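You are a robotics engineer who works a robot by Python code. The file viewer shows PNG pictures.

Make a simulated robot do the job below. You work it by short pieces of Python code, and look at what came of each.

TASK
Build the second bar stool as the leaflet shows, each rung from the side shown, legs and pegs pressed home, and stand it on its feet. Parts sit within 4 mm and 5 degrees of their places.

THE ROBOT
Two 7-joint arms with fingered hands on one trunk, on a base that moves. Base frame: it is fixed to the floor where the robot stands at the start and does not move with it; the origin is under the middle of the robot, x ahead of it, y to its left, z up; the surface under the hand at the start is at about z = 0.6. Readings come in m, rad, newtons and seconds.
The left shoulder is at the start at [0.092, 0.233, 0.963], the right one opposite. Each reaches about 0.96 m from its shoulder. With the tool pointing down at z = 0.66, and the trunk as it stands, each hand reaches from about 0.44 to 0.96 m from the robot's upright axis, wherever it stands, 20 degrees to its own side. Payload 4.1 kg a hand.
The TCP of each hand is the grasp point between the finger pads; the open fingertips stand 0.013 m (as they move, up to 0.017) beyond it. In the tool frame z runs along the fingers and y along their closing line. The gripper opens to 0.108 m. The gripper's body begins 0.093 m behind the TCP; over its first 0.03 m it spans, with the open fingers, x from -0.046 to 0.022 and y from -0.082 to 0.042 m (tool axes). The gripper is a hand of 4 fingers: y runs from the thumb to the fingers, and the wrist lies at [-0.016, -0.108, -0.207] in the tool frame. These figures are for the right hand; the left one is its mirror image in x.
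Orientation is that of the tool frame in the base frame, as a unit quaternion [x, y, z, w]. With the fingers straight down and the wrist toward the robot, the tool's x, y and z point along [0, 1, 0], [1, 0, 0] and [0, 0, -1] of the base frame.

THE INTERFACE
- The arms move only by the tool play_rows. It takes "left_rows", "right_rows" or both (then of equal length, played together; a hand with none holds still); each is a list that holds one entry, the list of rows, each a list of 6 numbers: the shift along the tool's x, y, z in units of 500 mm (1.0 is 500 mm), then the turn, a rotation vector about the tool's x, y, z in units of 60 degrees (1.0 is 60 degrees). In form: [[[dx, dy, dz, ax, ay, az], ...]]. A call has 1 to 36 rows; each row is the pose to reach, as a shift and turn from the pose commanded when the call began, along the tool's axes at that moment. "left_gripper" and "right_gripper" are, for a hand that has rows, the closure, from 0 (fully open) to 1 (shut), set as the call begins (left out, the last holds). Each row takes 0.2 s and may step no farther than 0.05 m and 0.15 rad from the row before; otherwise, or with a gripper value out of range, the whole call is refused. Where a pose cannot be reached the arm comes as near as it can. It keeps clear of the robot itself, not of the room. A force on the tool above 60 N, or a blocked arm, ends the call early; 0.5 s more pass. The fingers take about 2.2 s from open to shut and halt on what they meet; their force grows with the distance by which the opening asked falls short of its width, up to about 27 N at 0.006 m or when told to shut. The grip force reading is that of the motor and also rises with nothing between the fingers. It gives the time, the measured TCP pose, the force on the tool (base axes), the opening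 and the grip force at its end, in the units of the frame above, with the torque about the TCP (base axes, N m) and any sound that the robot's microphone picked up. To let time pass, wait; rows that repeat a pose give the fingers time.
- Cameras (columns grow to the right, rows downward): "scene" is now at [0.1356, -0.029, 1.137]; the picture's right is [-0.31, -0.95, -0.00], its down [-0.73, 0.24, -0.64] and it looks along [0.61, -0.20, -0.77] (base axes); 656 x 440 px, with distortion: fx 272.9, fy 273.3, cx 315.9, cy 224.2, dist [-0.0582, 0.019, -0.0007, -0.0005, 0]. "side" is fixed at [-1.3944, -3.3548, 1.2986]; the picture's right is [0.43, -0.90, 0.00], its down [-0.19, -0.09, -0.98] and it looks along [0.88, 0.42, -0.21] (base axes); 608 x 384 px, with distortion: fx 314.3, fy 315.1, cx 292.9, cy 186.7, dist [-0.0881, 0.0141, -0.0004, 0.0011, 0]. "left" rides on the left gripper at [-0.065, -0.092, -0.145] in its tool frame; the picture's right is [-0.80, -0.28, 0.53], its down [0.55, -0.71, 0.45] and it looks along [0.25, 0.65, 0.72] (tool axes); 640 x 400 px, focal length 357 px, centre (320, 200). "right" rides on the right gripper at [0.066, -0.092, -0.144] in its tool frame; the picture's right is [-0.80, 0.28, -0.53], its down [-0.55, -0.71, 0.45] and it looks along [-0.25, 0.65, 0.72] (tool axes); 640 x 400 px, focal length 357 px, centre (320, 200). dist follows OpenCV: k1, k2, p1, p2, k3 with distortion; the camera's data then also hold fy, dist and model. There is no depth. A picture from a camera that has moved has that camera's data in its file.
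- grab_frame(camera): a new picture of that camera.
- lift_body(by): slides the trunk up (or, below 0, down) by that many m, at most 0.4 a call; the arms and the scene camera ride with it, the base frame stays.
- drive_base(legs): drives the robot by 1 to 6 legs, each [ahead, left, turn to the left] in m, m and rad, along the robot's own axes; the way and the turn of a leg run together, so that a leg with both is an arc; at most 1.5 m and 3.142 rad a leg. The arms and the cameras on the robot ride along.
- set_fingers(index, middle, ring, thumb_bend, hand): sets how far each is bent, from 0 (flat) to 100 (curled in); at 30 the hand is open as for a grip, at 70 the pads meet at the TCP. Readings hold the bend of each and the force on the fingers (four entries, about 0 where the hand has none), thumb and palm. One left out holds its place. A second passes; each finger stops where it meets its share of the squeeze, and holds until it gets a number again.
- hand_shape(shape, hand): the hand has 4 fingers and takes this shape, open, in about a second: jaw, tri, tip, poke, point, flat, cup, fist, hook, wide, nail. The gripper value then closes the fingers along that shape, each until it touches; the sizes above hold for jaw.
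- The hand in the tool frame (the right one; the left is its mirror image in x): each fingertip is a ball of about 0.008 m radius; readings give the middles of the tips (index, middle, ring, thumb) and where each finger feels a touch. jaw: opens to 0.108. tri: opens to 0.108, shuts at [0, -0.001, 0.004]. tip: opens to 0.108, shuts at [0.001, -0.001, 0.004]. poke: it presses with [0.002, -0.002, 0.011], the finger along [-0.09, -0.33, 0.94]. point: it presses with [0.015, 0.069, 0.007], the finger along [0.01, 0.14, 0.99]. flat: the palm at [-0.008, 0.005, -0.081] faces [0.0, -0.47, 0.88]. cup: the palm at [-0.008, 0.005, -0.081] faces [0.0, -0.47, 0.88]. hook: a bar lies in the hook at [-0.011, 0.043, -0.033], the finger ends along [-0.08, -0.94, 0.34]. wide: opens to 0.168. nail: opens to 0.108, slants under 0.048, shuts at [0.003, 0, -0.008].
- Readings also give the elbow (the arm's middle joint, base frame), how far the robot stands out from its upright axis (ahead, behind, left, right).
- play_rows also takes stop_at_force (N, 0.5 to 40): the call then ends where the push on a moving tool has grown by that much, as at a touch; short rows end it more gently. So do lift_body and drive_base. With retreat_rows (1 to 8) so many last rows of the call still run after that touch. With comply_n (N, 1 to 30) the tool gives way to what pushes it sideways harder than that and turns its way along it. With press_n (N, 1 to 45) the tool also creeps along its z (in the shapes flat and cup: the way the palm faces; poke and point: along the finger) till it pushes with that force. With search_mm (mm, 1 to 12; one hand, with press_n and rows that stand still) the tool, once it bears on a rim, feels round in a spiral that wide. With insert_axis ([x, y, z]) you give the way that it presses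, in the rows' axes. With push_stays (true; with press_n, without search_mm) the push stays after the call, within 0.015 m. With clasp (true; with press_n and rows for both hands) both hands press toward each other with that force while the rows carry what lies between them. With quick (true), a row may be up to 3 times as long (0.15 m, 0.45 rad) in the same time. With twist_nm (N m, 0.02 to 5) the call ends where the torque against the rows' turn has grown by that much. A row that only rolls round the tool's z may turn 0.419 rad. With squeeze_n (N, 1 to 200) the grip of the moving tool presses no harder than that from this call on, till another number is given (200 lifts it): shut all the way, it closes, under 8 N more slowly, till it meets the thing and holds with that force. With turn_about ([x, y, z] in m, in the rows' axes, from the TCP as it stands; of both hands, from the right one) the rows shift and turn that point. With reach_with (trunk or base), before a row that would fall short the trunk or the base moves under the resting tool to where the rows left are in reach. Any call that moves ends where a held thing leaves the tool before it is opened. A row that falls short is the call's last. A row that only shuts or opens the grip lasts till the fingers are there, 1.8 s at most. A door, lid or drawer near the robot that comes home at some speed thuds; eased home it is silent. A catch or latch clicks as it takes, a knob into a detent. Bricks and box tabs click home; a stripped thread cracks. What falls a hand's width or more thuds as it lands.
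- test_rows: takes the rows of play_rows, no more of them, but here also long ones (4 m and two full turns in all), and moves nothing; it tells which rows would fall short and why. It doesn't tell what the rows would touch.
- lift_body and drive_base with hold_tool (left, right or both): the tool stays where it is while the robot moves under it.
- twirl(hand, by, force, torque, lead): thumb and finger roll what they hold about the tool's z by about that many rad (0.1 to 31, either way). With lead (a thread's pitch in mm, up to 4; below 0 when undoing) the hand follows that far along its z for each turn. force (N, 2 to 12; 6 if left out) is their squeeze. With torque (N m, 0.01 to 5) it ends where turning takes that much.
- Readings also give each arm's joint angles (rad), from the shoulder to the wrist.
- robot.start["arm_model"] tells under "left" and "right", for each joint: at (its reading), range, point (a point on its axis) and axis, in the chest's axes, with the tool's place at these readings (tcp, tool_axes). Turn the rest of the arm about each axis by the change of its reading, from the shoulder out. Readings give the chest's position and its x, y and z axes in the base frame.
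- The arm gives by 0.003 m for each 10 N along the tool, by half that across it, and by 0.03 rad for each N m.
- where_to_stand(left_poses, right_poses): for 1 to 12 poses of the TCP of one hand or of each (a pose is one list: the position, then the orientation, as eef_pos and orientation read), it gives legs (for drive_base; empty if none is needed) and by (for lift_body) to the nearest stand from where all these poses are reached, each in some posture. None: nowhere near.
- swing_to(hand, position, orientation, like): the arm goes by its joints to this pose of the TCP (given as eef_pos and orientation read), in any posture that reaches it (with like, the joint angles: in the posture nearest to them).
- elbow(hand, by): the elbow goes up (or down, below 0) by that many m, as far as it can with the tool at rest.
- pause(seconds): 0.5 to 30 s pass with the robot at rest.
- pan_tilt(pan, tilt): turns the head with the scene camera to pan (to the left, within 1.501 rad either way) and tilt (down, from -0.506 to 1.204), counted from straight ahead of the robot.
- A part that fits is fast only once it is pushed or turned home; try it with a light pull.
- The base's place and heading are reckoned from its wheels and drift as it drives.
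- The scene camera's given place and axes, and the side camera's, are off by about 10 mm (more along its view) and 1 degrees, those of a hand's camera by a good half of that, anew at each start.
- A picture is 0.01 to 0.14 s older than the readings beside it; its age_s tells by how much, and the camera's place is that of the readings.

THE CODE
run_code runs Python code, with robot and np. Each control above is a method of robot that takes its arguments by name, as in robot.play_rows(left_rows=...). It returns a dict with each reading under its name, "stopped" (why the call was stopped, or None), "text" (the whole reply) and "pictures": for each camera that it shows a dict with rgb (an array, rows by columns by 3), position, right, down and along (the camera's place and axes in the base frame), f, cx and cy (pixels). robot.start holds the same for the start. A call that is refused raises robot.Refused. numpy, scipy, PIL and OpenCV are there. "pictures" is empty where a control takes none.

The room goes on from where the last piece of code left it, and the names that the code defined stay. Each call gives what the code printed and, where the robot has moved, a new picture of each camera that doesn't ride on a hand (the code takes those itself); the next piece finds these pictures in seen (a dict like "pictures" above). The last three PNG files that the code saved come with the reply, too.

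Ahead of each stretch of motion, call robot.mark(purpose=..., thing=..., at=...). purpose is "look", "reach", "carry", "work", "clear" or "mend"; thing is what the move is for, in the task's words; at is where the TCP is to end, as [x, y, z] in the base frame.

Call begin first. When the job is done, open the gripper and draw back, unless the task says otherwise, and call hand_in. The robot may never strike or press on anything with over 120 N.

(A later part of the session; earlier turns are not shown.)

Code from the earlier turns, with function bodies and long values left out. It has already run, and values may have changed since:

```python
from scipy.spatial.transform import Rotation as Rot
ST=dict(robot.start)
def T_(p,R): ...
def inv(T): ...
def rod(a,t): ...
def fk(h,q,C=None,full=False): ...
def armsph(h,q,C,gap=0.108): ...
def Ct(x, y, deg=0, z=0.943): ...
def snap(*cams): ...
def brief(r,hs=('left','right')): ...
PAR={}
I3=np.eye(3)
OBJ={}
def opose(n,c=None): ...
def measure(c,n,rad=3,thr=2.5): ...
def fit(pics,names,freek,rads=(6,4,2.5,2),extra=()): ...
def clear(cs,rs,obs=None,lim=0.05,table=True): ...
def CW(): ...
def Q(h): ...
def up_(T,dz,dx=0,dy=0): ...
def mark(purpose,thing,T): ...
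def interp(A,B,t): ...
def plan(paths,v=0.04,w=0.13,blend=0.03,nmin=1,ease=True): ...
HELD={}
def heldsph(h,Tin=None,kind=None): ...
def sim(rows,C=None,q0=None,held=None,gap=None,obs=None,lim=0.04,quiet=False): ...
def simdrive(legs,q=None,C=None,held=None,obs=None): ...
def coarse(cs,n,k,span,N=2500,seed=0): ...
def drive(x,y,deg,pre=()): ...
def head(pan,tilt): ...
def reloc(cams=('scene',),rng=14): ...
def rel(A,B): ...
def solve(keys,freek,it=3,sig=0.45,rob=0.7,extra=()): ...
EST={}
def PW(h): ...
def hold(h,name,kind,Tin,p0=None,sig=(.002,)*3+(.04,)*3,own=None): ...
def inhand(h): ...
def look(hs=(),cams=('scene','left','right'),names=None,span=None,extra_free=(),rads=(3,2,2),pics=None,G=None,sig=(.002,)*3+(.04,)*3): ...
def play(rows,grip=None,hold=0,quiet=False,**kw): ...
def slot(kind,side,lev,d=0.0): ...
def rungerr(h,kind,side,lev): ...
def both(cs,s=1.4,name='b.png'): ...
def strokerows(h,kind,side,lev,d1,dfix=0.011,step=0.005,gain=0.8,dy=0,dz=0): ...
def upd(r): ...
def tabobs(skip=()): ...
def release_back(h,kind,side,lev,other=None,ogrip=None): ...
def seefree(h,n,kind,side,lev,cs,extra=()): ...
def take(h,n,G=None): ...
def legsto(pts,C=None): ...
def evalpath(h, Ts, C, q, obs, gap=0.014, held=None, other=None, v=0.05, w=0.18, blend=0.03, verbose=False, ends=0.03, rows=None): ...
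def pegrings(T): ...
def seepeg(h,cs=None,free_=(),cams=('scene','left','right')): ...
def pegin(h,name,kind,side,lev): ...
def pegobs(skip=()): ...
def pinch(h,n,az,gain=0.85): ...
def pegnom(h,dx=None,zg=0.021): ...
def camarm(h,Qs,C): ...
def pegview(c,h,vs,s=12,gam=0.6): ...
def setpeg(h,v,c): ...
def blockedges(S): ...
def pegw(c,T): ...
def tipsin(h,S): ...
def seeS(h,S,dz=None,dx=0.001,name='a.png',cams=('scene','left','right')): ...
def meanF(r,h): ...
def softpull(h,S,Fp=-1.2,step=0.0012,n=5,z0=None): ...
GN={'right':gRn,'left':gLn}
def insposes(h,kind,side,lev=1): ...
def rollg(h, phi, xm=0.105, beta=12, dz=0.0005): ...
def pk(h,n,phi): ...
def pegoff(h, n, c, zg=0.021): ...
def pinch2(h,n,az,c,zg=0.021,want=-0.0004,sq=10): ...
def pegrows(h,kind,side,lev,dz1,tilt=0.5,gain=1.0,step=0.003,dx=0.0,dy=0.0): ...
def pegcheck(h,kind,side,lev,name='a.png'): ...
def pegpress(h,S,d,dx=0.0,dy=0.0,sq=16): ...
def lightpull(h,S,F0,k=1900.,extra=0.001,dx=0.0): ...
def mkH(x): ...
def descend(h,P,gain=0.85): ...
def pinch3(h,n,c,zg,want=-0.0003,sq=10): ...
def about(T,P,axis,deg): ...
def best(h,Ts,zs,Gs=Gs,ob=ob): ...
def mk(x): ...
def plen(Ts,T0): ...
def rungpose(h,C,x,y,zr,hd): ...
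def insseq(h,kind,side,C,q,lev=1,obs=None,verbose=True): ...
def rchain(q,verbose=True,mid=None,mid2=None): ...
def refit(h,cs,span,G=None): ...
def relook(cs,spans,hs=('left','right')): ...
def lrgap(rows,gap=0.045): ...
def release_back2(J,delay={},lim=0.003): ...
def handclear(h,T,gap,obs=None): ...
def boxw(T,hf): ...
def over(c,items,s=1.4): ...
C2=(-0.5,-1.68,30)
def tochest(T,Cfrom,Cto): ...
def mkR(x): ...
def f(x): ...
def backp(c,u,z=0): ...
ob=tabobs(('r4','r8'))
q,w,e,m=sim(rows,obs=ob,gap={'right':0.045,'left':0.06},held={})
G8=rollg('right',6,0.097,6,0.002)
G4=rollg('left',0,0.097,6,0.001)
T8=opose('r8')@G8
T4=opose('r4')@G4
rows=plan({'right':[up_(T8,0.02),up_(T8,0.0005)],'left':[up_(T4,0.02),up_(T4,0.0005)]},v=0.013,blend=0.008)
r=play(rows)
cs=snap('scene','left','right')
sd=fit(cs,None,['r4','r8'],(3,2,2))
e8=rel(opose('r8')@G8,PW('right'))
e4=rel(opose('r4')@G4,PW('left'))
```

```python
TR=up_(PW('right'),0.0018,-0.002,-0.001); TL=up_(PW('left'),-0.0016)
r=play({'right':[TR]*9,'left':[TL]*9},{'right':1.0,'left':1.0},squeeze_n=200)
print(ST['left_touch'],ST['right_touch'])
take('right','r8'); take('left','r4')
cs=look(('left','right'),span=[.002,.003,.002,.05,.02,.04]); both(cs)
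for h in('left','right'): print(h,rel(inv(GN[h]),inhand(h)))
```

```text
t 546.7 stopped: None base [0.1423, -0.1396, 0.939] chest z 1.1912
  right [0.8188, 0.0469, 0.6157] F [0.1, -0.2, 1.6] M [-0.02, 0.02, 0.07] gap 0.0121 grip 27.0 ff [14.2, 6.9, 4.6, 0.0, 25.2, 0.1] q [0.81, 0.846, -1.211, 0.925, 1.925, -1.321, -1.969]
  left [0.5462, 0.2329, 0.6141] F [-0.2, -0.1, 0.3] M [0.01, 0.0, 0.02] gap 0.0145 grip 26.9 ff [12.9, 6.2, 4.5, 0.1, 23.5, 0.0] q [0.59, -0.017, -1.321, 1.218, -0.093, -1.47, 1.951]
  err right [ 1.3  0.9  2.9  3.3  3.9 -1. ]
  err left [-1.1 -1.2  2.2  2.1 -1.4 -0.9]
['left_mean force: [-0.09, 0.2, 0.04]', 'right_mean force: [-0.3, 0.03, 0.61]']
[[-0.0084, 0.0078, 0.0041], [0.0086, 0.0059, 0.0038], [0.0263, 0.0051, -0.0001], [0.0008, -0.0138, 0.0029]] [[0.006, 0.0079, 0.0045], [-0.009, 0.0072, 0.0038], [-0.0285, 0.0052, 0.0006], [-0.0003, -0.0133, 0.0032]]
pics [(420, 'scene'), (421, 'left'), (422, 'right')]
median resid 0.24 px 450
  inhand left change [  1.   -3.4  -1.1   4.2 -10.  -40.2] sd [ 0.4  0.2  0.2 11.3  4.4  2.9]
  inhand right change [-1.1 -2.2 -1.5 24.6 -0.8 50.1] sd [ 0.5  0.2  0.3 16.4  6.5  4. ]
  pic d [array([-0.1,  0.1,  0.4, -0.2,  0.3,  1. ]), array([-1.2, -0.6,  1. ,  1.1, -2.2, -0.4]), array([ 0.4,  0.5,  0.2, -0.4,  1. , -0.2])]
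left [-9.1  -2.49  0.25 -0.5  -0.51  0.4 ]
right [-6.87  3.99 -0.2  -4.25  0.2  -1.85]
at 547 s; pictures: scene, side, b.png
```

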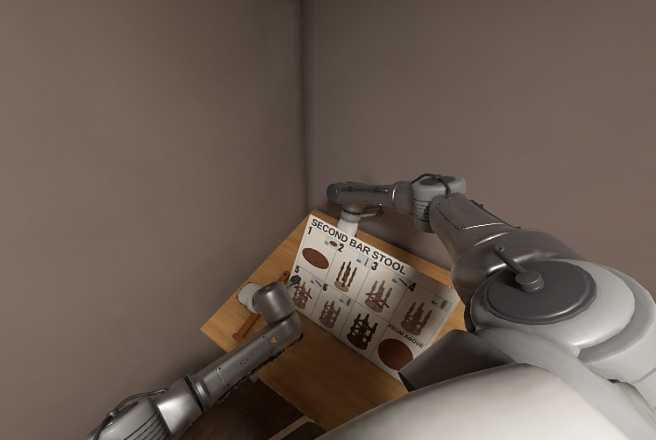

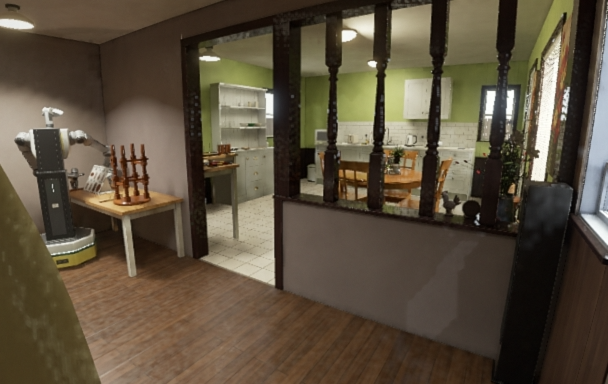

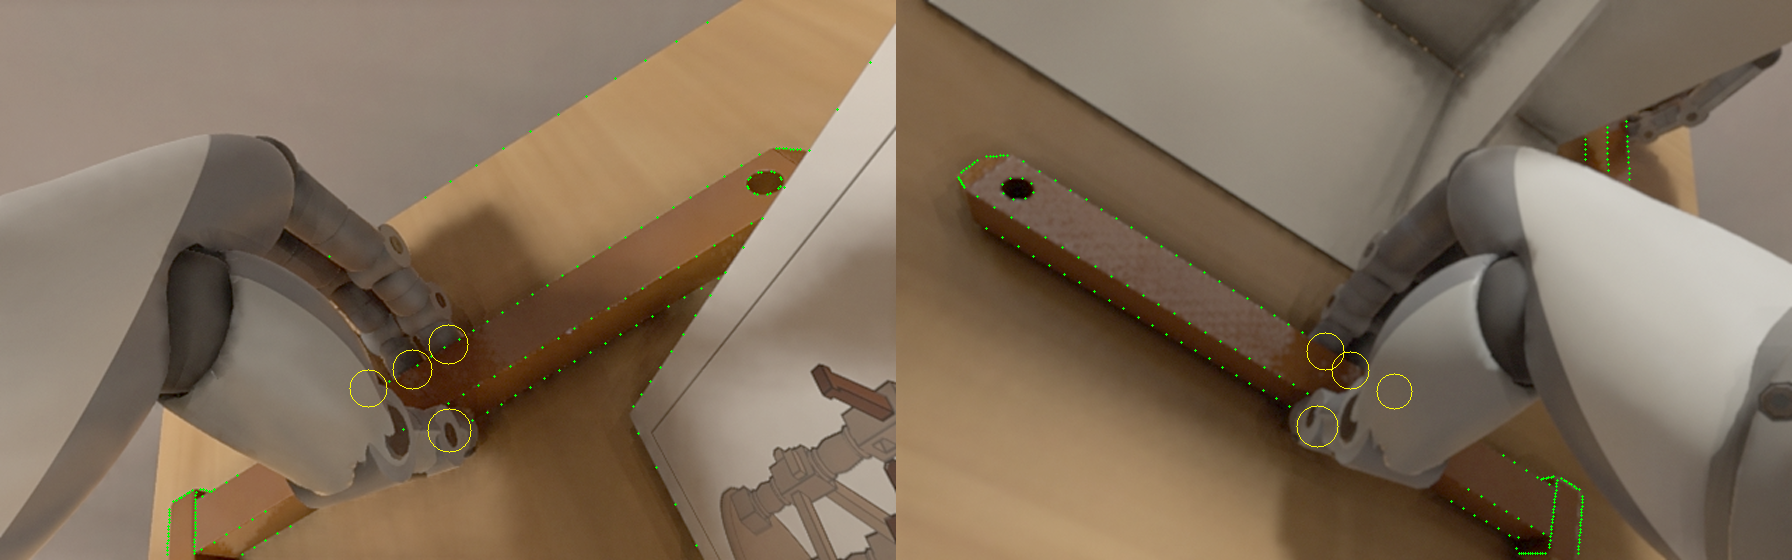

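```python
ob=pegobs(); Cb2=up_(CW(),1.42-CW()[2,3]); Cc2=Ct(*C2,1.42); hR=heldsph('right'); hL=heldsph('left')
for z in np.linspace(0,0.23,6):
    out=[]
    for h,hc in(('left',hL),('right',hR)):
        cs_,rs_=armsph(h,Q(h),up_(CW(),z),0.02); T=up_(PW(h),z); out.append({k:v for k,v in clear(np.r_[cs_,hc[0]@T[:3,:3].T+T[:3,3]],np.r_[rs_,hc[1]],ob,0.03).items() if k!='table'})
    print(round(z,2),out)
TRi=slot('L',-1,1,0.267)@inv(inhand('right')); TLi=slot('H',1,1,0.267)@inv(inhand('left'))
TR0=fk('right',Q('right'),Cb2); 
def full(h,q,C,hc):
    cs_,rs_=armsph(h,q,C,0.02); T=fk(h,q,C); return np.r_[cs_,hc[0]@T[:3,:3].T+T[:3,3]],np.r_[rs_,hc[1]]
loB=full('left',Q('left'),Cb2,hL)
def mkB(x):
    P=about(TR0,TR0[:3,3],[0,0,1],x[3]); P[:3,3]=x[:3]; M=interp(TR0,P,0.25); M[2,3]=max(M[2,3],0.93)+x[4]; M[0,3]=TR0[0,3]-0.015
    return [up_(TR0,0.06),M,P]
def evB(x,verbose=False):
    Ts=mkB(x); o=evalpath('right',Ts,Cb2,Q('right'),ob,gap=0.02,held=hR,other=loB,v=0.04,w=0.13,verbose=verbose)
    o2=evalpath('right',[up_(TRi,0,0,-0.03),TRi],Cc2,o['q'],ob,gap=0.02,held=hR,v=0.04,w=0.13,verbose=verbose)
    return o,o2,plen(Ts,TR0)+plen([TRi],fk('right',o['q'],Cc2))
for x in([0.30,-0.36,0.97,-90,0],[0.33,-0.33,0.97,-60,0],[0.3,-0.3,0.97,-120,0]):
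    o,o2,L=evB(x,True); print(L); 
    via2=[(-0.6,-0.9,58),(-0.64,-1.4,45),C2]; legs=legsto(via2,Cb2); simdrive(legs,{'left':Q('left'),'right':o['q']},C=Cb2,obs=ob)
o=evalpath('left',[up_(TLi,0,-0.04,0),TLi],Cc2,Q('left'),ob,gap=0.02,held=hL,v=0.04,w=0.13,verbose=True); _=insseq('left','H',1,Cc2,o['q'])
_=insseq('right','L',-1,Cc2,o2['q'])
```

```text
0.0 [{'leaf': (0.021, 48), 'leafd': (0.021, 48)}, {'wall': (0.025, 33), 'leafc': (0.022, 6)}]
0.05 [{'leaf': (0.024, 50)}, {'wall': (0.025, 33)}]
0.09 [{'leaf': (0.026, 51)}, {'wall': (0.025, 33)}]
0.14 [{'leaf': (0.028, 53)}, {'wall': (0.025, 33)}]
0.18 [{}, {'wall': (0.025, 33), 'leaf': (0.027, 7)}]
0.23 [{}, {'wall': (0.025, 33)}]
  r n15 m0.27 e0.0002 q6max-0.34 dq0.39 slack0.000 [ 0.11  1.5  -1.01  2.24  0.45 -0.47  0.87] {'wall': (0.025, 33, 0)}
  r n11 m0.27 e0.0000 q6max-0.47 dq0.16 slack0.001 [ 0.65  0.44 -0.98  1.61  0.21 -1.49  1.6 ] {'L-1-1': (0.014, 53, 11)}
0.622934063398423
  min dist to table legs 0.541
  drive [[-0.505  0.179 -0.102]
 [-0.417 -0.281 -0.227]
 [-0.06  -0.308 -0.262]] {}
  r n11 m0.41 e0.0001 q6max-0.44 dq0.24 slack0.001 [ 0.64  1.51 -1.34  2.1   1.47 -0.44 -0.32] {'wall': (0.025, 33, 0)}
  r n14 m0.40 e0.0001 q6max-0.43 dq0.34 slack0.001 [ 0.67  0.46 -1.    1.62  0.23 -1.48  1.63] {'L-1-1': (0.014, 53, 14)}
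0.5645418652717326
  min dist to table legs 0.541
  drive [[-0.505  0.179 -0.102]
 [-0.417 -0.281 -0.227]
 [-0.06  -0.308 -0.262]] {'r:L-1+1': (0.026, 36, 0.57), 'r:L-1-1': (0.035, 36, 0.86), 'r:H-1': (0.024, 36, 0.86)}
  r n19 m0.27 e0.0001 q6max-0.37 dq0.39 slack-0.000 [ 0.14  1.28 -0.92  2.24  0.27 -0.93  1.39] {'wall': (0.025, 33, 3), 'other': (0.005, 53, 19)}
  r n10 m0.27 e0.0000 q6max-0.93 dq0.12 slack0.001 [ 0.68  0.47 -1.03  1.62  0.25 -1.47  1.65] {'L-1-1': (0.014, 53, 10)}
0.5373534316092017
  min dist to table legs 0.541
  drive [[-0.505  0.179 -0.102]
 [-0.417 -0.281 -0.227]
 [-0.06  -0.308 -0.262]] {}
  l n14 m0.32 e0.0000 q6max-1.47 dq0.09 slack-0.012 [ 0.63  0.6  -0.79  1.55  0.2  -1.64  1.78] {'L-1+1': (0.014, 53, 14), 'L-1-1': (0.013, 53, 7), 'body': (0.023, 20, 0)}
  l n6 m0.37 e0.0000 q6max-1.45 dq0.13 slack0.001 [ 0.91  0.37 -0.87  1.01  0.26 -1.45  1.76] {'L-1+1': (0.014, 0, 6)}
  l n7 m0.42 e0.0001 q6max-1.45 dq0.15 slack0.001 [ 0.51  0.6  -0.77  1.69  0.09 -1.59  1.94] {'L-1+1': (0.016, 0, 0)}
  l n6 m0.42 e0.0000 q6max-1.42 dq0.12 slack0.001 [ 0.8   0.38 -0.84  1.18  0.15 -1.42  1.93] {'L-1+1': (0.011, 0, 6), 'L-1-1': (0.029, 14, 6)}
  r n6 m0.53 e0.0000 q6max-1.40 dq0.10 slack0.001 [ 0.88  0.18 -1.11  1.18  0.21 -1.4   1.72] {'L-1-1': (0.014, 0, 6), 'H-1': (0.022, 4, 6)}
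  r n6 m0.57 e0.0002 q6max-1.40 dq0.14 slack0.001 [ 0.56  0.49 -1.05  1.74  0.05 -1.41  1.83] {'L-1-1': (0.016, 0, 0), 'H-1': (0.022, 4, 0)}
  r n6 m0.60 e0.0000 q6max-1.34 dq0.10 slack0.001 [ 0.77  0.21 -1.09  1.32  0.09 -1.34  1.86] {'L-1-1': (0.011, 0, 6), 'H-1': (0.025, 4, 6)}
at 547 s; pictures: none, as the robot has not moved
```

```python
mark('carry','rung',TRi); r=upd(robot.lift_body(by=0.23)); brief(r); EST.clear()
TR0=PW('right'); Cb2=CW(); loB=full('left',Q('left'),Cb2,hL); x=[0.33,-0.33,0.97,-65,0]
o,o2,L=evB(x,True); assert o['slack']>-0.003
r=play(plan({'right':mkB(x)},v=0.035,w=0.11))
cs=look(('left','right'),span=[.003,.003,.003,.05,.04,.06]); both(cs)
for h in('left','right'): print(h,rel(inv(GN[h]),inhand(h)),ST[h+'_touch'])
via2=[(-0.63,-0.88,60),(-0.68,-1.4,48),C2]; legs=legsto(via2); _=simdrive(legs,obs=ob)
```

```text
t 550.1 stopped: None base [0.1423, -0.1396, 0.939] chest z 1.4214
  left [0.547, 0.2329, 0.8434] F [-0.4, -1.3, -1.2] M [0.01, 0.0, 0.0] gap 0.0102 grip 27.1 ff [12.0, 7.7, 5.3, 0.0, 24.9, 0.0] q [0.59, -0.016, -1.325, 1.222, -0.091, -1.471, 1.955]
  right [0.821, 0.0459, 0.8456] F [0.9, 1.1, -1.1] M [0.0, 0.0, 0.02] gap 0.0107 grip 27.5 ff [12.8, 6.7, 4.9, 0.0, 24.5, 0.0] q [0.813, 0.846, -1.223, 0.925, 1.936, -1.314, -1.969]
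  r n12 m0.39 e0.0001 q6max-0.38 dq0.27 slack-0.003 [ 0.63  1.52 -1.38  2.12  1.32 -0.38 -0.12] {'wall': (0.022, 33, 2)}
  r n13 m0.39 e0.0001 q6max-0.38 dq0.32 slack0.001 [ 0.67  0.46 -1.01  1.62  0.24 -1.48  1.63] {'L-1-1': (0.014, 53, 13)}
t 554.2 stopped: None base [0.1423, -0.1396, 0.939] chest z 1.4209
  right [0.7003, -0.017, 0.973] F [-0.5, -0.1, -0.4] M [0.0, -0.01, -0.03] gap 0.0101 grip 26.6 ff [12.7, 6.2, 4.3, 0.1, 23.2, 0.0] q [0.602, 1.524, -1.351, 2.133, 1.306, -0.38, -0.11]
  err right [ 0.6 -0.8 -3.  -7.2 -5.6 -0.3]
[]
pics [(423, 'scene'), (424, 'left'), (425, 'right')]
median resid 0.31 px 601
  inhand left change [ -1.1   1.5   0.4  44.9  34.7 -19.9] sd [0.3 0.2 0.1 7.6 3.1 2.5]
  inhand right change [   1.7   -2.1    0.5   26.1    9.4 -121.7] sd [ 0.3  0.1  0.4 10.4  4.1  2.1]
  pic d [array([ 0.1,  0.2,  0.1, -0.1,  0.1,  0.8]), array([ 0.6, -0.1,  0.2,  0.3,  0.1,  0. ]), array([ 0.4,  0.1, -0.1, -0.6,  0.7, -1. ])]
left [-7.98 -2.8   4.17 -3.1   1.57  1.28] [[-0.011, 0.0081, 0.0038], [0.0095, 0.0066, 0.0047], [0.0267, 0.0061, -0.0001], [0.0008, -0.0128, 0.0031]]
right [-4.97 -6.91 -1.51 -3.47 -0.56  5.22] [[0.0112, 0.0063, 0.0043], [-0.0098, 0.0062, 0.0037], [-0.0275, 0.006, -0.0001], [-0.001, -0.0141, 0.0031]]
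  min dist to table legs 0.541
  drive [[-0.498  0.226 -0.067]
 [-0.451 -0.266 -0.209]
 [-0.036 -0.332 -0.314]] {}
at 554 s; pictures: scene, side, b.png
```

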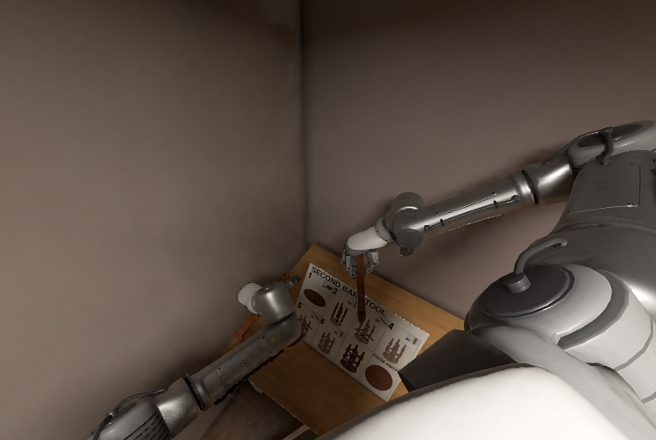

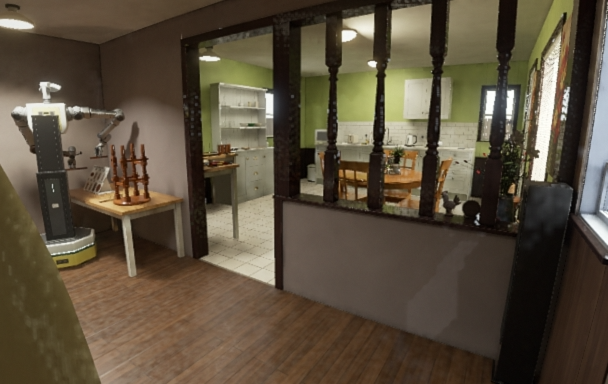

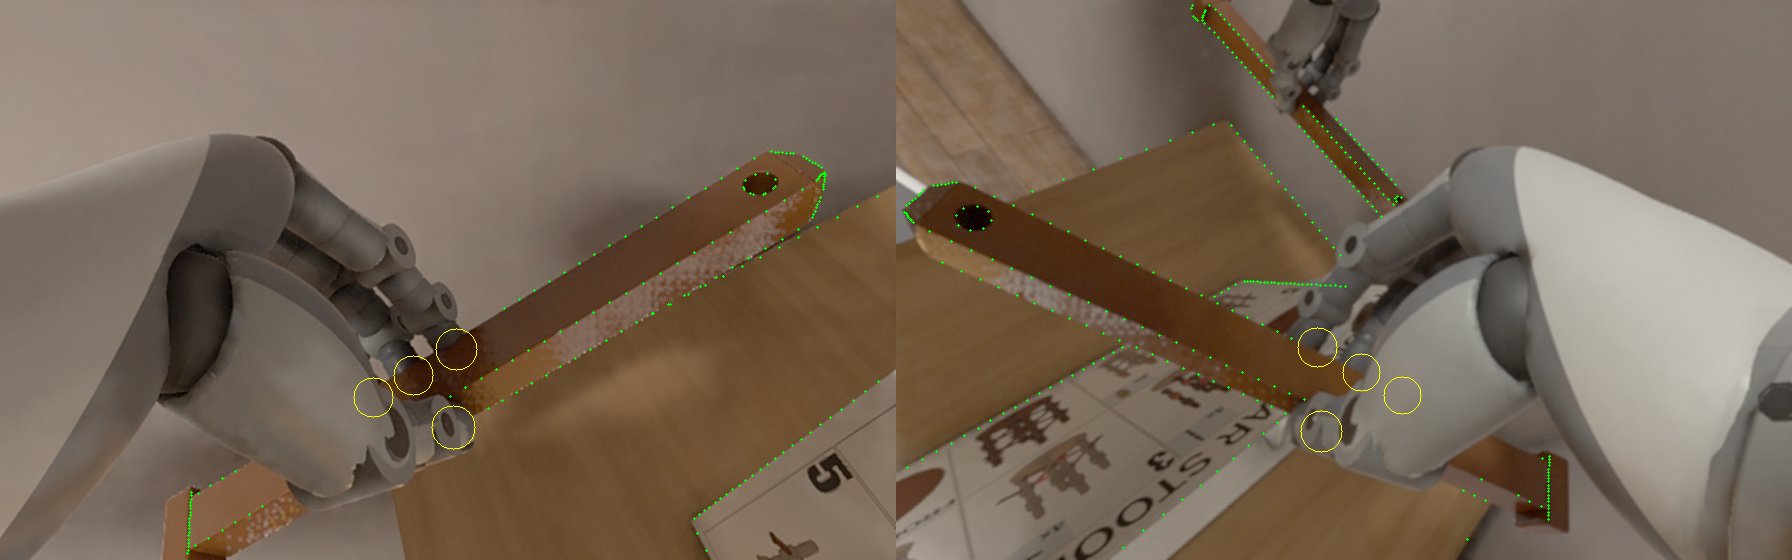

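```python
mark('carry','rung',TRi); r=drive(*C2,pre=via2[:-1]); head(0.1,0.62); cs=reloc(('scene',))
cs=look(('left','right'),span=[.003,.003,.003,.05,.04,.06]); both(cs)
for h in('left','right'): print(h,rel(inv(GN[h]),inhand(h)),ST[h+'_touch'])
```

```text
t 562.7 stopped: None base [-0.3609, -1.2078, 0.339] chest z 1.4222
  left [0.1856, -1.1302, 0.8444] F [-0.4, 0.2, -0.5] M [-0.02, 0.01, 0.01] gap 0.0106 grip 27.4 ff [11.7, 8.3, 4.4, 0.0, 24.5, 0.0] q [0.59, -0.016, -1.325, 1.218, -0.091, -1.468, 1.953]
  right [0.1714, -1.4237, 0.9719] F [-0.5, 0.4, 0.2] M [-0.03, 0.0, -0.01] gap 0.0102 grip 27.1 ff [14.2, 5.1, 3.1, 0.0, 22.3, 0.0] q [0.602, 1.525, -1.351, 2.133, 1.307, -0.38, -0.113]
[] [-0.5042 -1.6877  1.4222]
head [0.099, 0.62] 564.1
pics [(426, 'scene')]
median resid 0.20 px 704
stop11 [0.0335 0.0015 0.0489] was [ 0.0252 -0.0099  0.0303] sd [0.0014 0.0012 0.002 ] chest [-0.4976 -1.675   1.4222] 30.51
pics [(427, 'scene'), (428, 'left'), (429, 'right')]
median resid 0.30 px 2081
  inhand left change [  0.2  -0.2   0.1  -6.6   6.3 -12. ] sd [0.2 0.1 0.1 7.1 2.3 1.9]
  inhand right change [  1.7   1.4  -1.9  58.6 -47.1 165.7] sd [ 0.8  0.1  0.2 10.9  9.5  6.3]
  pic d [array([-0.1, -0. , -0.7, -0.6,  0.6, -0.4]), array([-0.8, -0.4, -0.9, -0.2, -0.4, -0.4]), array([ 0.1, -0.1, -0.4,  1.1, -0.5,  1.3])]
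left [-8.11 -4.29  4.64 -2.79  1.9   2.02] [[-0.01, 0.0081, 0.0032], [0.0086, 0.0057, 0.0049], [0.0263, 0.0045, 0.0], [0.001, -0.0132, 0.0035]]
right [-3.16  8.63  5.9   0.88  2.33 -3.8 ] [[0.0067, 0.0084, 0.0035], [-0.0082, 0.0072, 0.0055], [-0.0269, 0.0065, -0.0014], [-0.0011, -0.0119, 0.0031]]
at 564 s; pictures: scene, side, b.png
```

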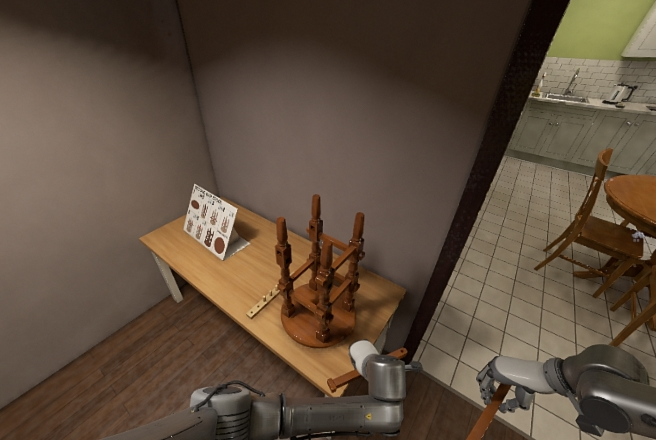

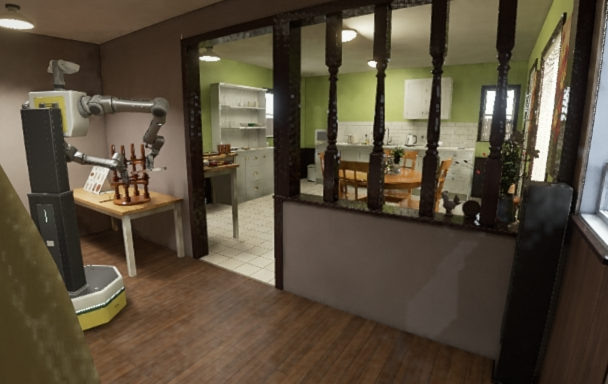

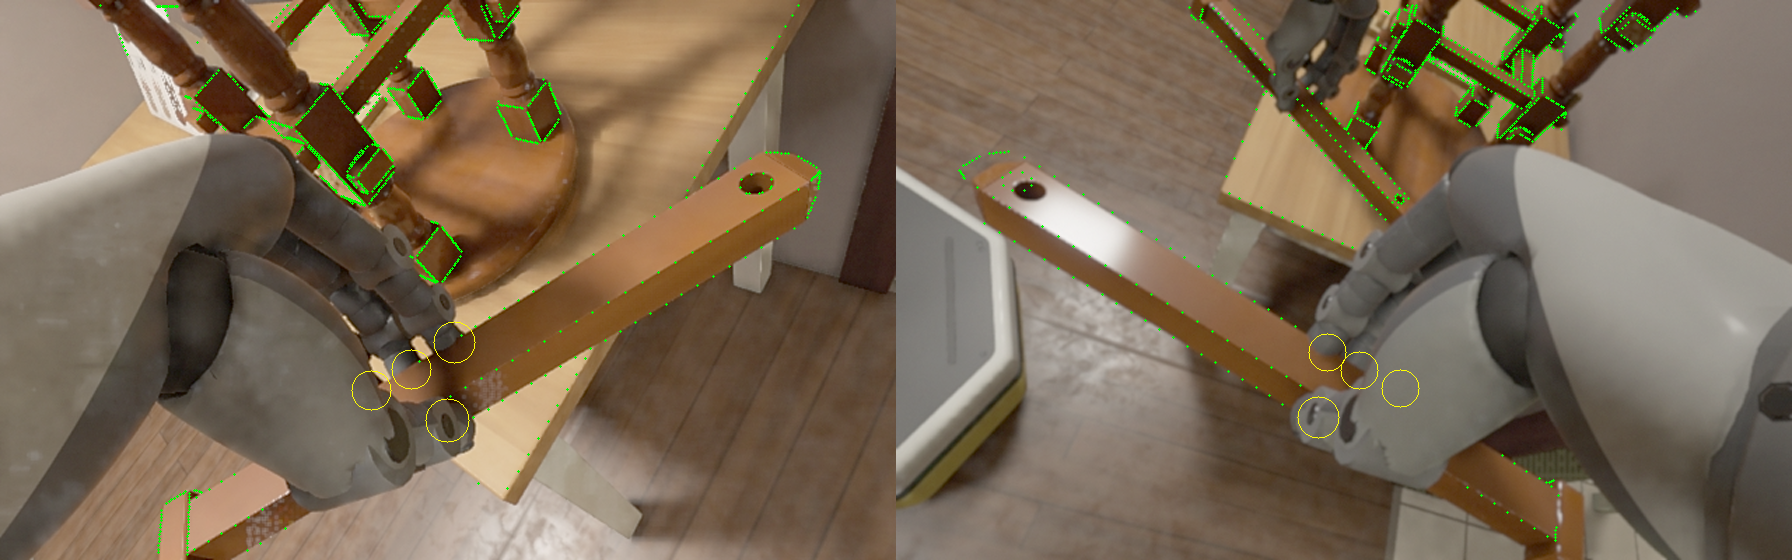

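```python
relook(cs,(-0.008,-0.004,0,0.004),hs=('right',)); both(cs)
for h in('left','right'): print(h,rel(inv(GN[h]),inhand(h)))
def meanyaw(h,w=0.5):
    G=inhand(h); Gn=inv(GN[h]); e=Rot.from_matrix(Gn[:3,:3].T@G[:3,:3]).as_rotvec(); P=np.array([0.11,0,0])
    return G@T_(P,rod([0,0,1],-e[2]*w))@T_(-P,I3)
TRi=slot('L',-1,1,0.268)@inv(meanyaw('right',0.7)); TLi=slot('H',1,1,0.267)@inv(meanyaw('left',0.3))
rows=plan({'right':[up_(TRi,0,0.01,-0.04),TRi],'left':[up_(TLi,-0.04,-0.07,-0.12),up_(TLi,0,-0.03,0),TLi]},v=0.035,w=0.11); q,w,e,m=sim(rows,obs=pegobs(),lim=0.05)
```

```text
right 0.004 [  2.9   1.5  -1.6  65.5 -56.2 167.3]
median resid 0.30 px 2075
left [-8.11 -4.29  4.64 -2.79  1.9   2.02]
right [-0.35 10.59  9.21  2.05  4.06 -4.84]
  sim right 16 rows err 0.0002 margin 0.39 [ 0.53  0.43 -0.91  1.67 -0.01 -1.43  1.59] elb [-0.07 -1.83  1.13]
  sim left 16 rows err 0.0000 margin 0.22 [ 0.61  0.6  -0.82  1.59  0.14 -1.61  1.82] elb [-0.44 -1.16  1.17]
    {'l:body': (0.028, 20, 0), 'l:held-L-1-1': (0.047, 17, 7), 'l:held-L-1+1': (0.014, 17, 15), 'r:held-L-1-1': (0.015, 17, 15), 'r:held-H-1': (0.031, 17, 15)}
at 564 s; pictures: b.png
```

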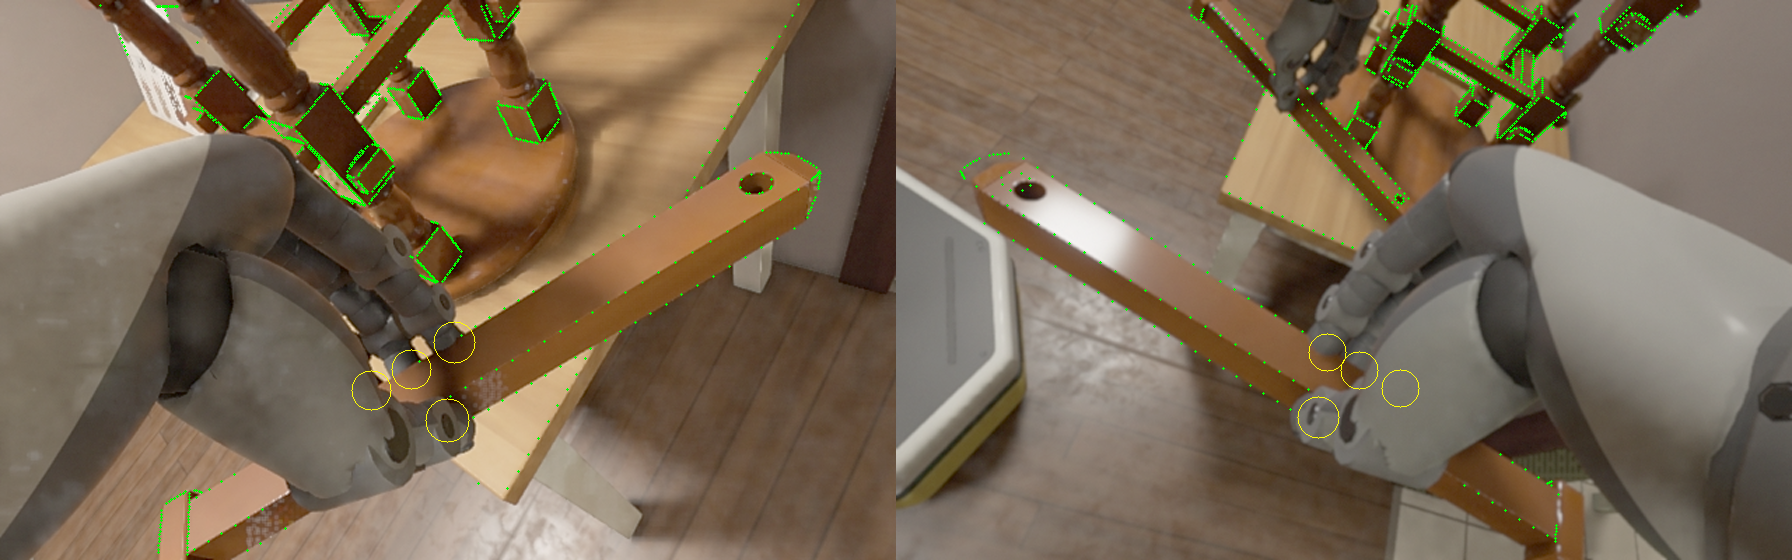

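```python
def fresh(h,cs,x0=-0.007,starts=((0,0),(0.05,0),(-0.05,0),(0,0.05),(0.05,0.05),(-0.05,0.05))):
    own=[c for c in cs if c['cam']==h]; best=None; n=HELD[h]; OBJ[n]['p1']=cs[0]['id']; base=n[2:].split('.')[0]+'.%df'%cs[0]['id']; P=np.array([0.105,0,0])
    for i,(yaw,pit) in enumerate(starts):
        G=inv(GN[h])@T_([x0,0,0],I3)@T_(P,rod([0,0,1],yaw)@rod([0,1,0],pit))@T_(-P,I3)
        k=hold(h,base+'t%d'%np.random.randint(1e6),'rung',G,p0=cs[0]['id'],own=own[0]); s0,s1=coarse(own,k,k,[.004,.0015,.002,.04,.03,.04],900)
        if best is None or s1>best[0]: best=(s1,inhand(h))
        OBJ[k]['p1']=cs[0]['id']
    k=hold(h,base+'%d'%np.random.randint(1e3),'rung',best[1],p0=cs[0]['id'],own=own[0])
    for rad in (3,2.5): measure(own[0],k,rad); solve([(own[0]['id'],k)],[k],2,rob=rad/3)
    fit(cs,None,[k],(3,2,2)); print(h,rel(inv(GN[h]),inhand(h)))
fresh('right',cs); both(cs)
```

```text
median resid 0.29 px 2086
right [-7.73  5.79  1.32  1.08  1.67 -3.23]
at 564 s; pictures: b.png
```

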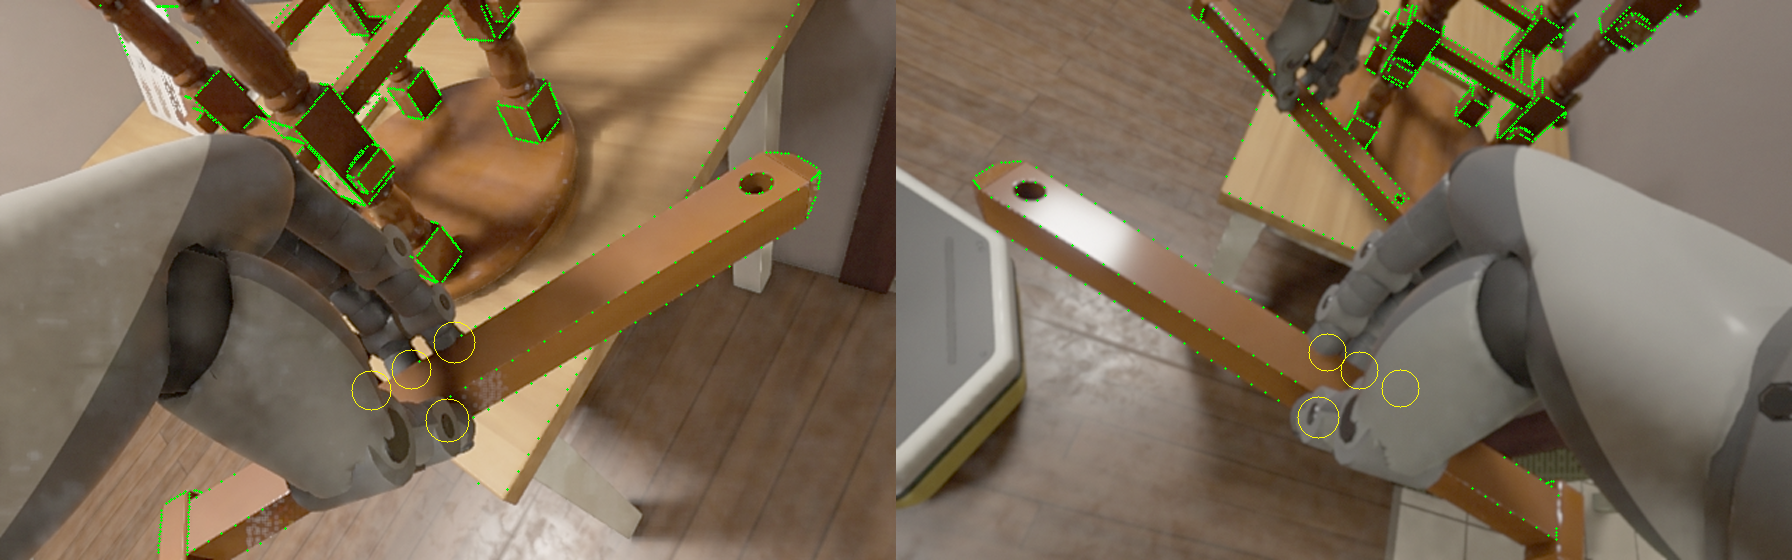

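```python
TRi=slot('L',-1,1,0.266)@inv(meanyaw('right',0.6)); TLi=slot('H',1,1,0.265)@inv(meanyaw('left',0.2))
rows=plan({'right':[up_(TRi,0,0.01,-0.04),TRi],'left':[up_(TLi,-0.05,-0.05,-0.12),up_(TLi,0,-0.03,0),TLi]},v=0.035,w=0.11); q,w,e,m=sim(rows,obs=pegobs(),lim=0.05)
assert min(v[0] for v in w.values())>0.01
mark('carry','rung',TRi); r=play(rows)
cs=look(('left','right'),span=[.002,.002,.002,.03,.03,.08]); both(cs)
A=rungerr('right','L',-1,1); A=rungerr('left','H',1,1)
for h in('left','right'): print(h,rel(inv(GN[h]),inhand(h)),ST[h+'_touch'])
```

```text
sim right 16 rows err 0.0002 margin 0.39 [ 0.58  0.42 -0.95  1.64  0.05 -1.48  1.61] elb [-0.06 -1.82  1.14]
  sim left 16 rows err 0.0000 margin 0.25 [ 0.61  0.6  -0.82  1.58  0.14 -1.61  1.82] elb [-0.44 -1.16  1.17]
    {'l:body': (0.028, 20, 0), 'l:held-L-1-1': (0.031, 17, 7), 'l:held-L-1+1': (0.012, 17, 15), 'r:held-L-1-1': (0.013, 17, 15), 'r:held-H-1': (0.03, 17, 15)}
t 568.6 stopped: None base [-0.361, -1.2077, 0.339] chest z 1.4208
  right [0.2974, -1.1017, 0.9649] F [0.1, 0.6, -0.9] M [-0.02, -0.02, 0.02] gap 0.0117 grip 27.4 ff [14.6, 5.1, 2.6, 0.1, 22.3, 0.0] q [0.572, 0.421, -0.935, 1.653, 0.038, -1.491, 1.592]
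  left [0.1991, -0.7038, 0.9947] F [0.4, 0.2, -0.3] M [-0.01, 0.03, -0.01] gap 0.0108 grip 26.9 ff [12.1, 7.8, 3.8, 0.1, 23.8, 0.0] q [0.602, 0.592, -0.81, 1.587, 0.129, -1.614, 1.81]
  err right [-2.  -0.2  0.9  3.4  0.4 -0.7]
  err left [-0.9 -0.9  4.5  1.7 -2.7 -1.2]
[]
pics [(430, 'scene'), (431, 'left'), (432, 'right')]
median resid 0.29 px 1993
  inhand left change [ 0.  -0.3 -0.1 -3.7 -3.4 22.8] sd [0.3 0.1 0.1 6.5 3.3 2.5]
  inhand right change [ 0.2  0.6  0.  32.1 -8.9  2.7] sd [0.4 0.3 0.3 9.5 5.1 3.7]
  pic d [array([-0.4,  0.1,  0.3, -0.4,  0.3, -1.1]), array([-0.1,  0.3, -0.7, -0.3, -1.3,  0.8]), array([-1.2,  0.8,  0.9, -2.2,  0.4,  2.1])]
  d 265.6 tip(x,y,z) [-13.8  -5.6  -3.7] head(y,z) [3.  0.1] rot [ 1.74  0.84 -1.96]
  d 264.8 tip(x,y,z) [-12.8  -0.9  -4.2] head(y,z) [ 2.8 -4.1] rot [ 0.31  0.02 -0.86]
left [-8.28 -2.14  4.28 -2.43  1.72  0.74] [[-0.0105, 0.0072, 0.0041], [0.0104, 0.0062, 0.0039], [0.0262, 0.0048, 0.0002], [0.0005, -0.0129, 0.0032]]
right [-7.54  5.24  2.58  2.9   2.28 -3.17] [[0.007, 0.0089, 0.0039], [-0.0078, 0.0079, 0.0044], [-0.0274, 0.0059, -0.0015], [-0.0011, -0.0113, 0.0019]]
at 569 s; pictures: scene, side, b.png
```

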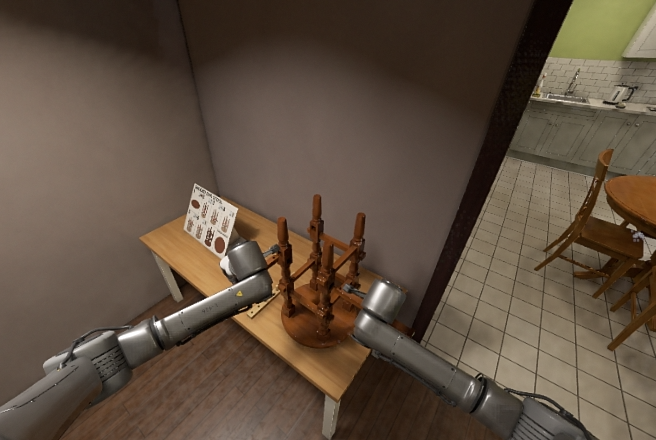

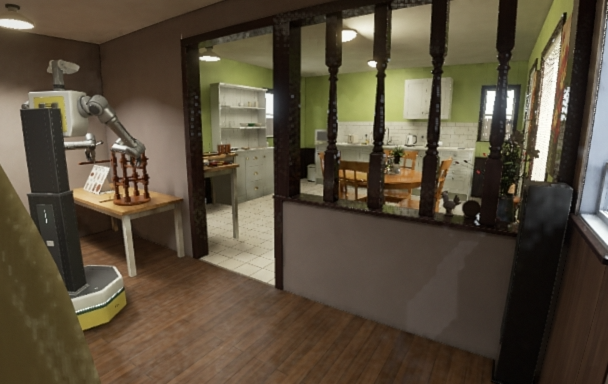

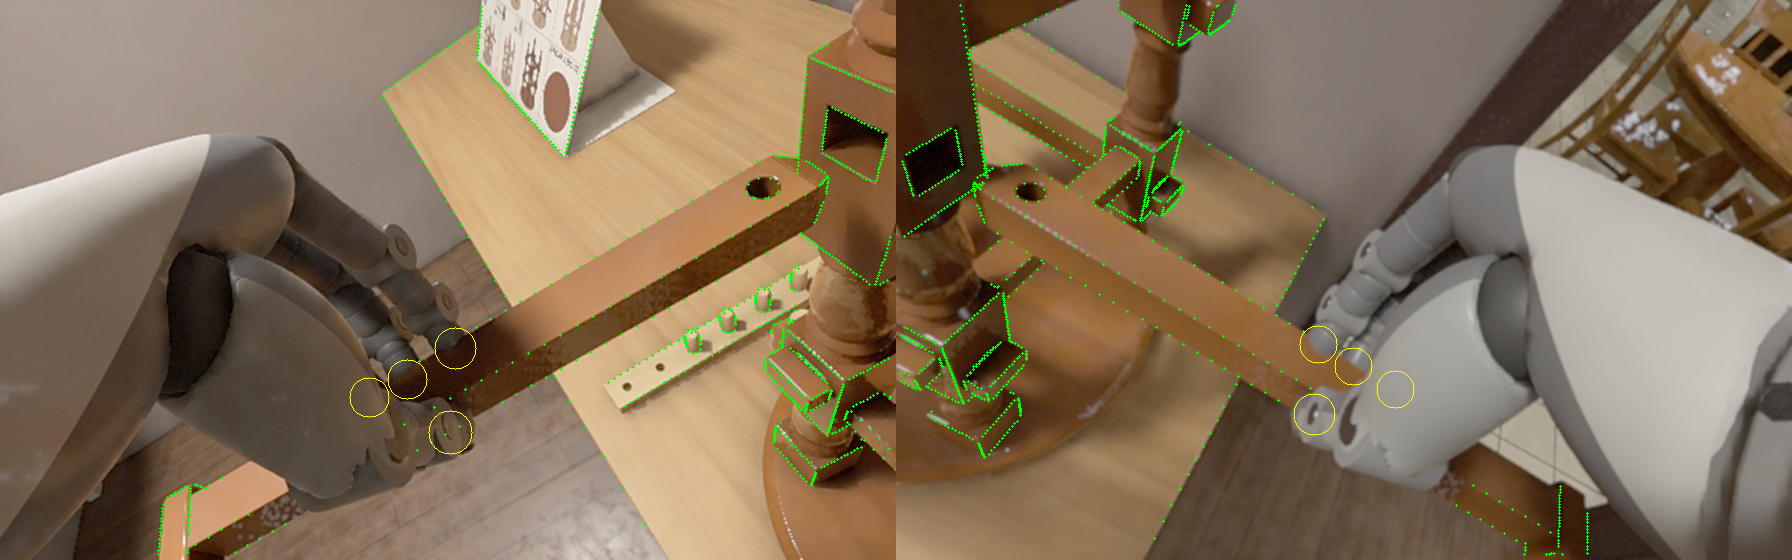

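```python
h='right'; rr=strokerows(h,'L',-1,1,0.14,dfix=0.009,gain=0.85); q,w,e,m=sim({h:rr},obs=pegobs(),held={}); assert min(v[0] for v in w.values())>0.005
mark('work','rung into the legs',rr[-1]); r=play({h:rr},stop_at_force=5)
cs=look(('left','right'),span=[.003,.002,.002,.03,.03,.06]); both(cs)
A=rungerr('right','L',-1,1); A=rungerr('left','H',1,1)
```

```text
sim right 15 rows err 0.0002 margin 0.53 [ 0.77  0.18 -0.99  1.26  0.05 -1.38  1.63] elb [-0.07 -1.7   1.16]
    {'r:L-1-1': (0.013, 0, 14), 'r:H-1': (0.021, 4, 14)}
t 574.4 stopped: None base [-0.361, -1.2077, 0.339] chest z 1.4222
  right [0.3225, -0.9783, 0.9673] F [2.3, -0.8, -0.2] M [-0.06, -0.04, -0.03] gap 0.0118 grip 26.9 ff [14.5, 5.9, 2.4, 0.0, 21.6, 0.1] q [0.773, 0.185, -0.998, 1.271, 0.044, -1.386, 1.634]
  err right [-1.1 -0.4 -1.7 -3.8  0.5 -2.8]
[]
pics [(433, 'scene'), (434, 'left'), (435, 'right')]
median resid 0.33 px 1987
  inhand left change [  0.5   0.2   0.    8.7   9.  -30.9] sd [0.3 0.1 0.1 6.6 3.4 2.6]
  inhand right change [ -0.7  -0.4  -0.  -15.9   1.5   2.8] sd [ 0.5  0.4  0.5 13.3  7.1  4.5]
  pic d [array([-0.3,  0. ,  0.5, -0.4,  0.2, -1. ]), array([-0. ,  0.2, -0.7, -0.4, -1.1,  0.8]), array([-0. ,  1.1, -0.6, -0.4, -0.5,  1.3])]
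  d 140.7 tip(x,y,z) [111.3  -1.    2. ] head(y,z) [1.3 0.9] rot [-0.64 -0.24 -0.52]
  d 265.4 tip(x,y,z) [-13.5   3.4  -5.1] head(y,z) [-0.3 -3.1] rot [-0.41  0.46  0.84]
at 574 s; pictures: scene, side, b.png
```

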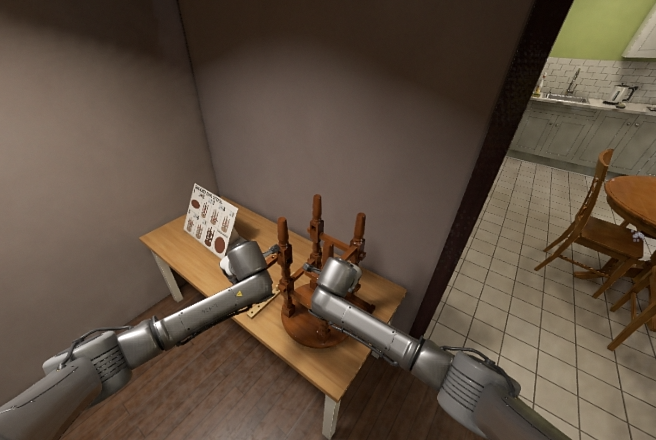

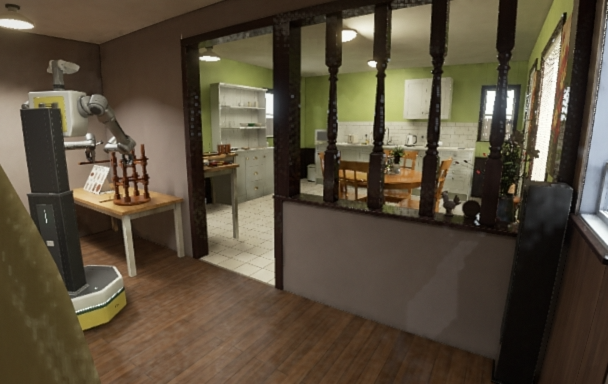

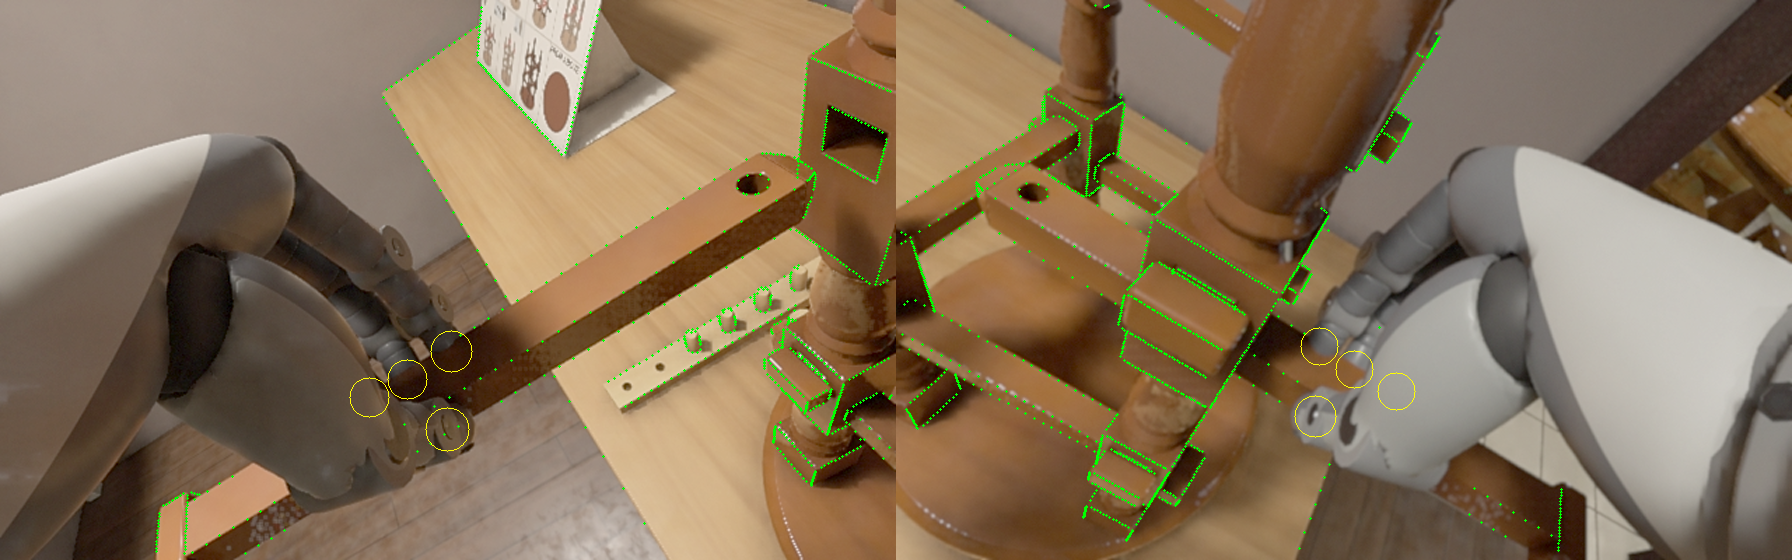

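```python
J={'left':('H',1,1),'right':('L',-1,1)}; ns={}
ns['right']=release_back('right',*J['right'])
cs=look(('left',),span=[.002,.002,.002,.03,.03,.05]); A=seefree('right',ns['right'],*J['right'],cs); both(cs)
A=rungerr('left','H',1,1); print(rel(inv(GN['left']),inhand('left')))
```

```text
sim right 11 rows err 0.0001 margin 0.59 [ 0.44  0.46 -0.91  1.76 -0.03 -1.4   1.71] elb [-0.09 -1.86  1.11]
    {'r:L-1-1': (0.013, 0, 0), 'r:H-1': (0.021, 4, 0)}
t 578.3 stopped: None base [-0.361, -1.2077, 0.339] chest z 1.4218
  right [0.2636, -1.1146, 0.9539] F [1.1, 0.3, -0.3] M [-0.01, -0.01, -0.01] gap 0.0455 grip 0.1 ff [0.0, 0.0, 0.0, 0.1, 0.0, 0.0] q [0.443, 0.456, -0.918, 1.766, -0.04, -1.415, 1.712]
  err right [ 0.9  1.  -0.6  5.2  1.6  5.3]
[]
pics [(436, 'scene'), (437, 'left'), (438, 'right')]
median resid 0.33 px 1921
  inhand left change [-0.  -0.   0.  -0.4  4.  -1.5] sd [0.3 0.1 0.1 6.5 3.4 2.6]
  pic d [array([-0.3,  0.1,  0.4, -0.4,  0.1, -1.4]), array([-0.2,  0.2, -0.5, -0.5, -1. ,  0.6]), array([ 1.3, -0. , -0.3, -2. , -2.6,  0.5])]
median resid 0.29 px 1985
  d 138.7 tip(x,y,z) [113.1  -1.7   3.7] head(y,z) [ 2.4 -2.9] rot [-0.77 -1.5  -0.95]
  finger (np.float64(0.1472), array([-0.0022, -0.0065]))
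  d 265.7 tip(x,y,z) [-13.7   3.6  -5.7] head(y,z) [-0.6 -2.7] rot [-0.38  0.68  0.95]
[-8.53 -5.3   5.7  -3.09  2.45  2.55]
at 578 s; pictures: scene, side, b.png
```

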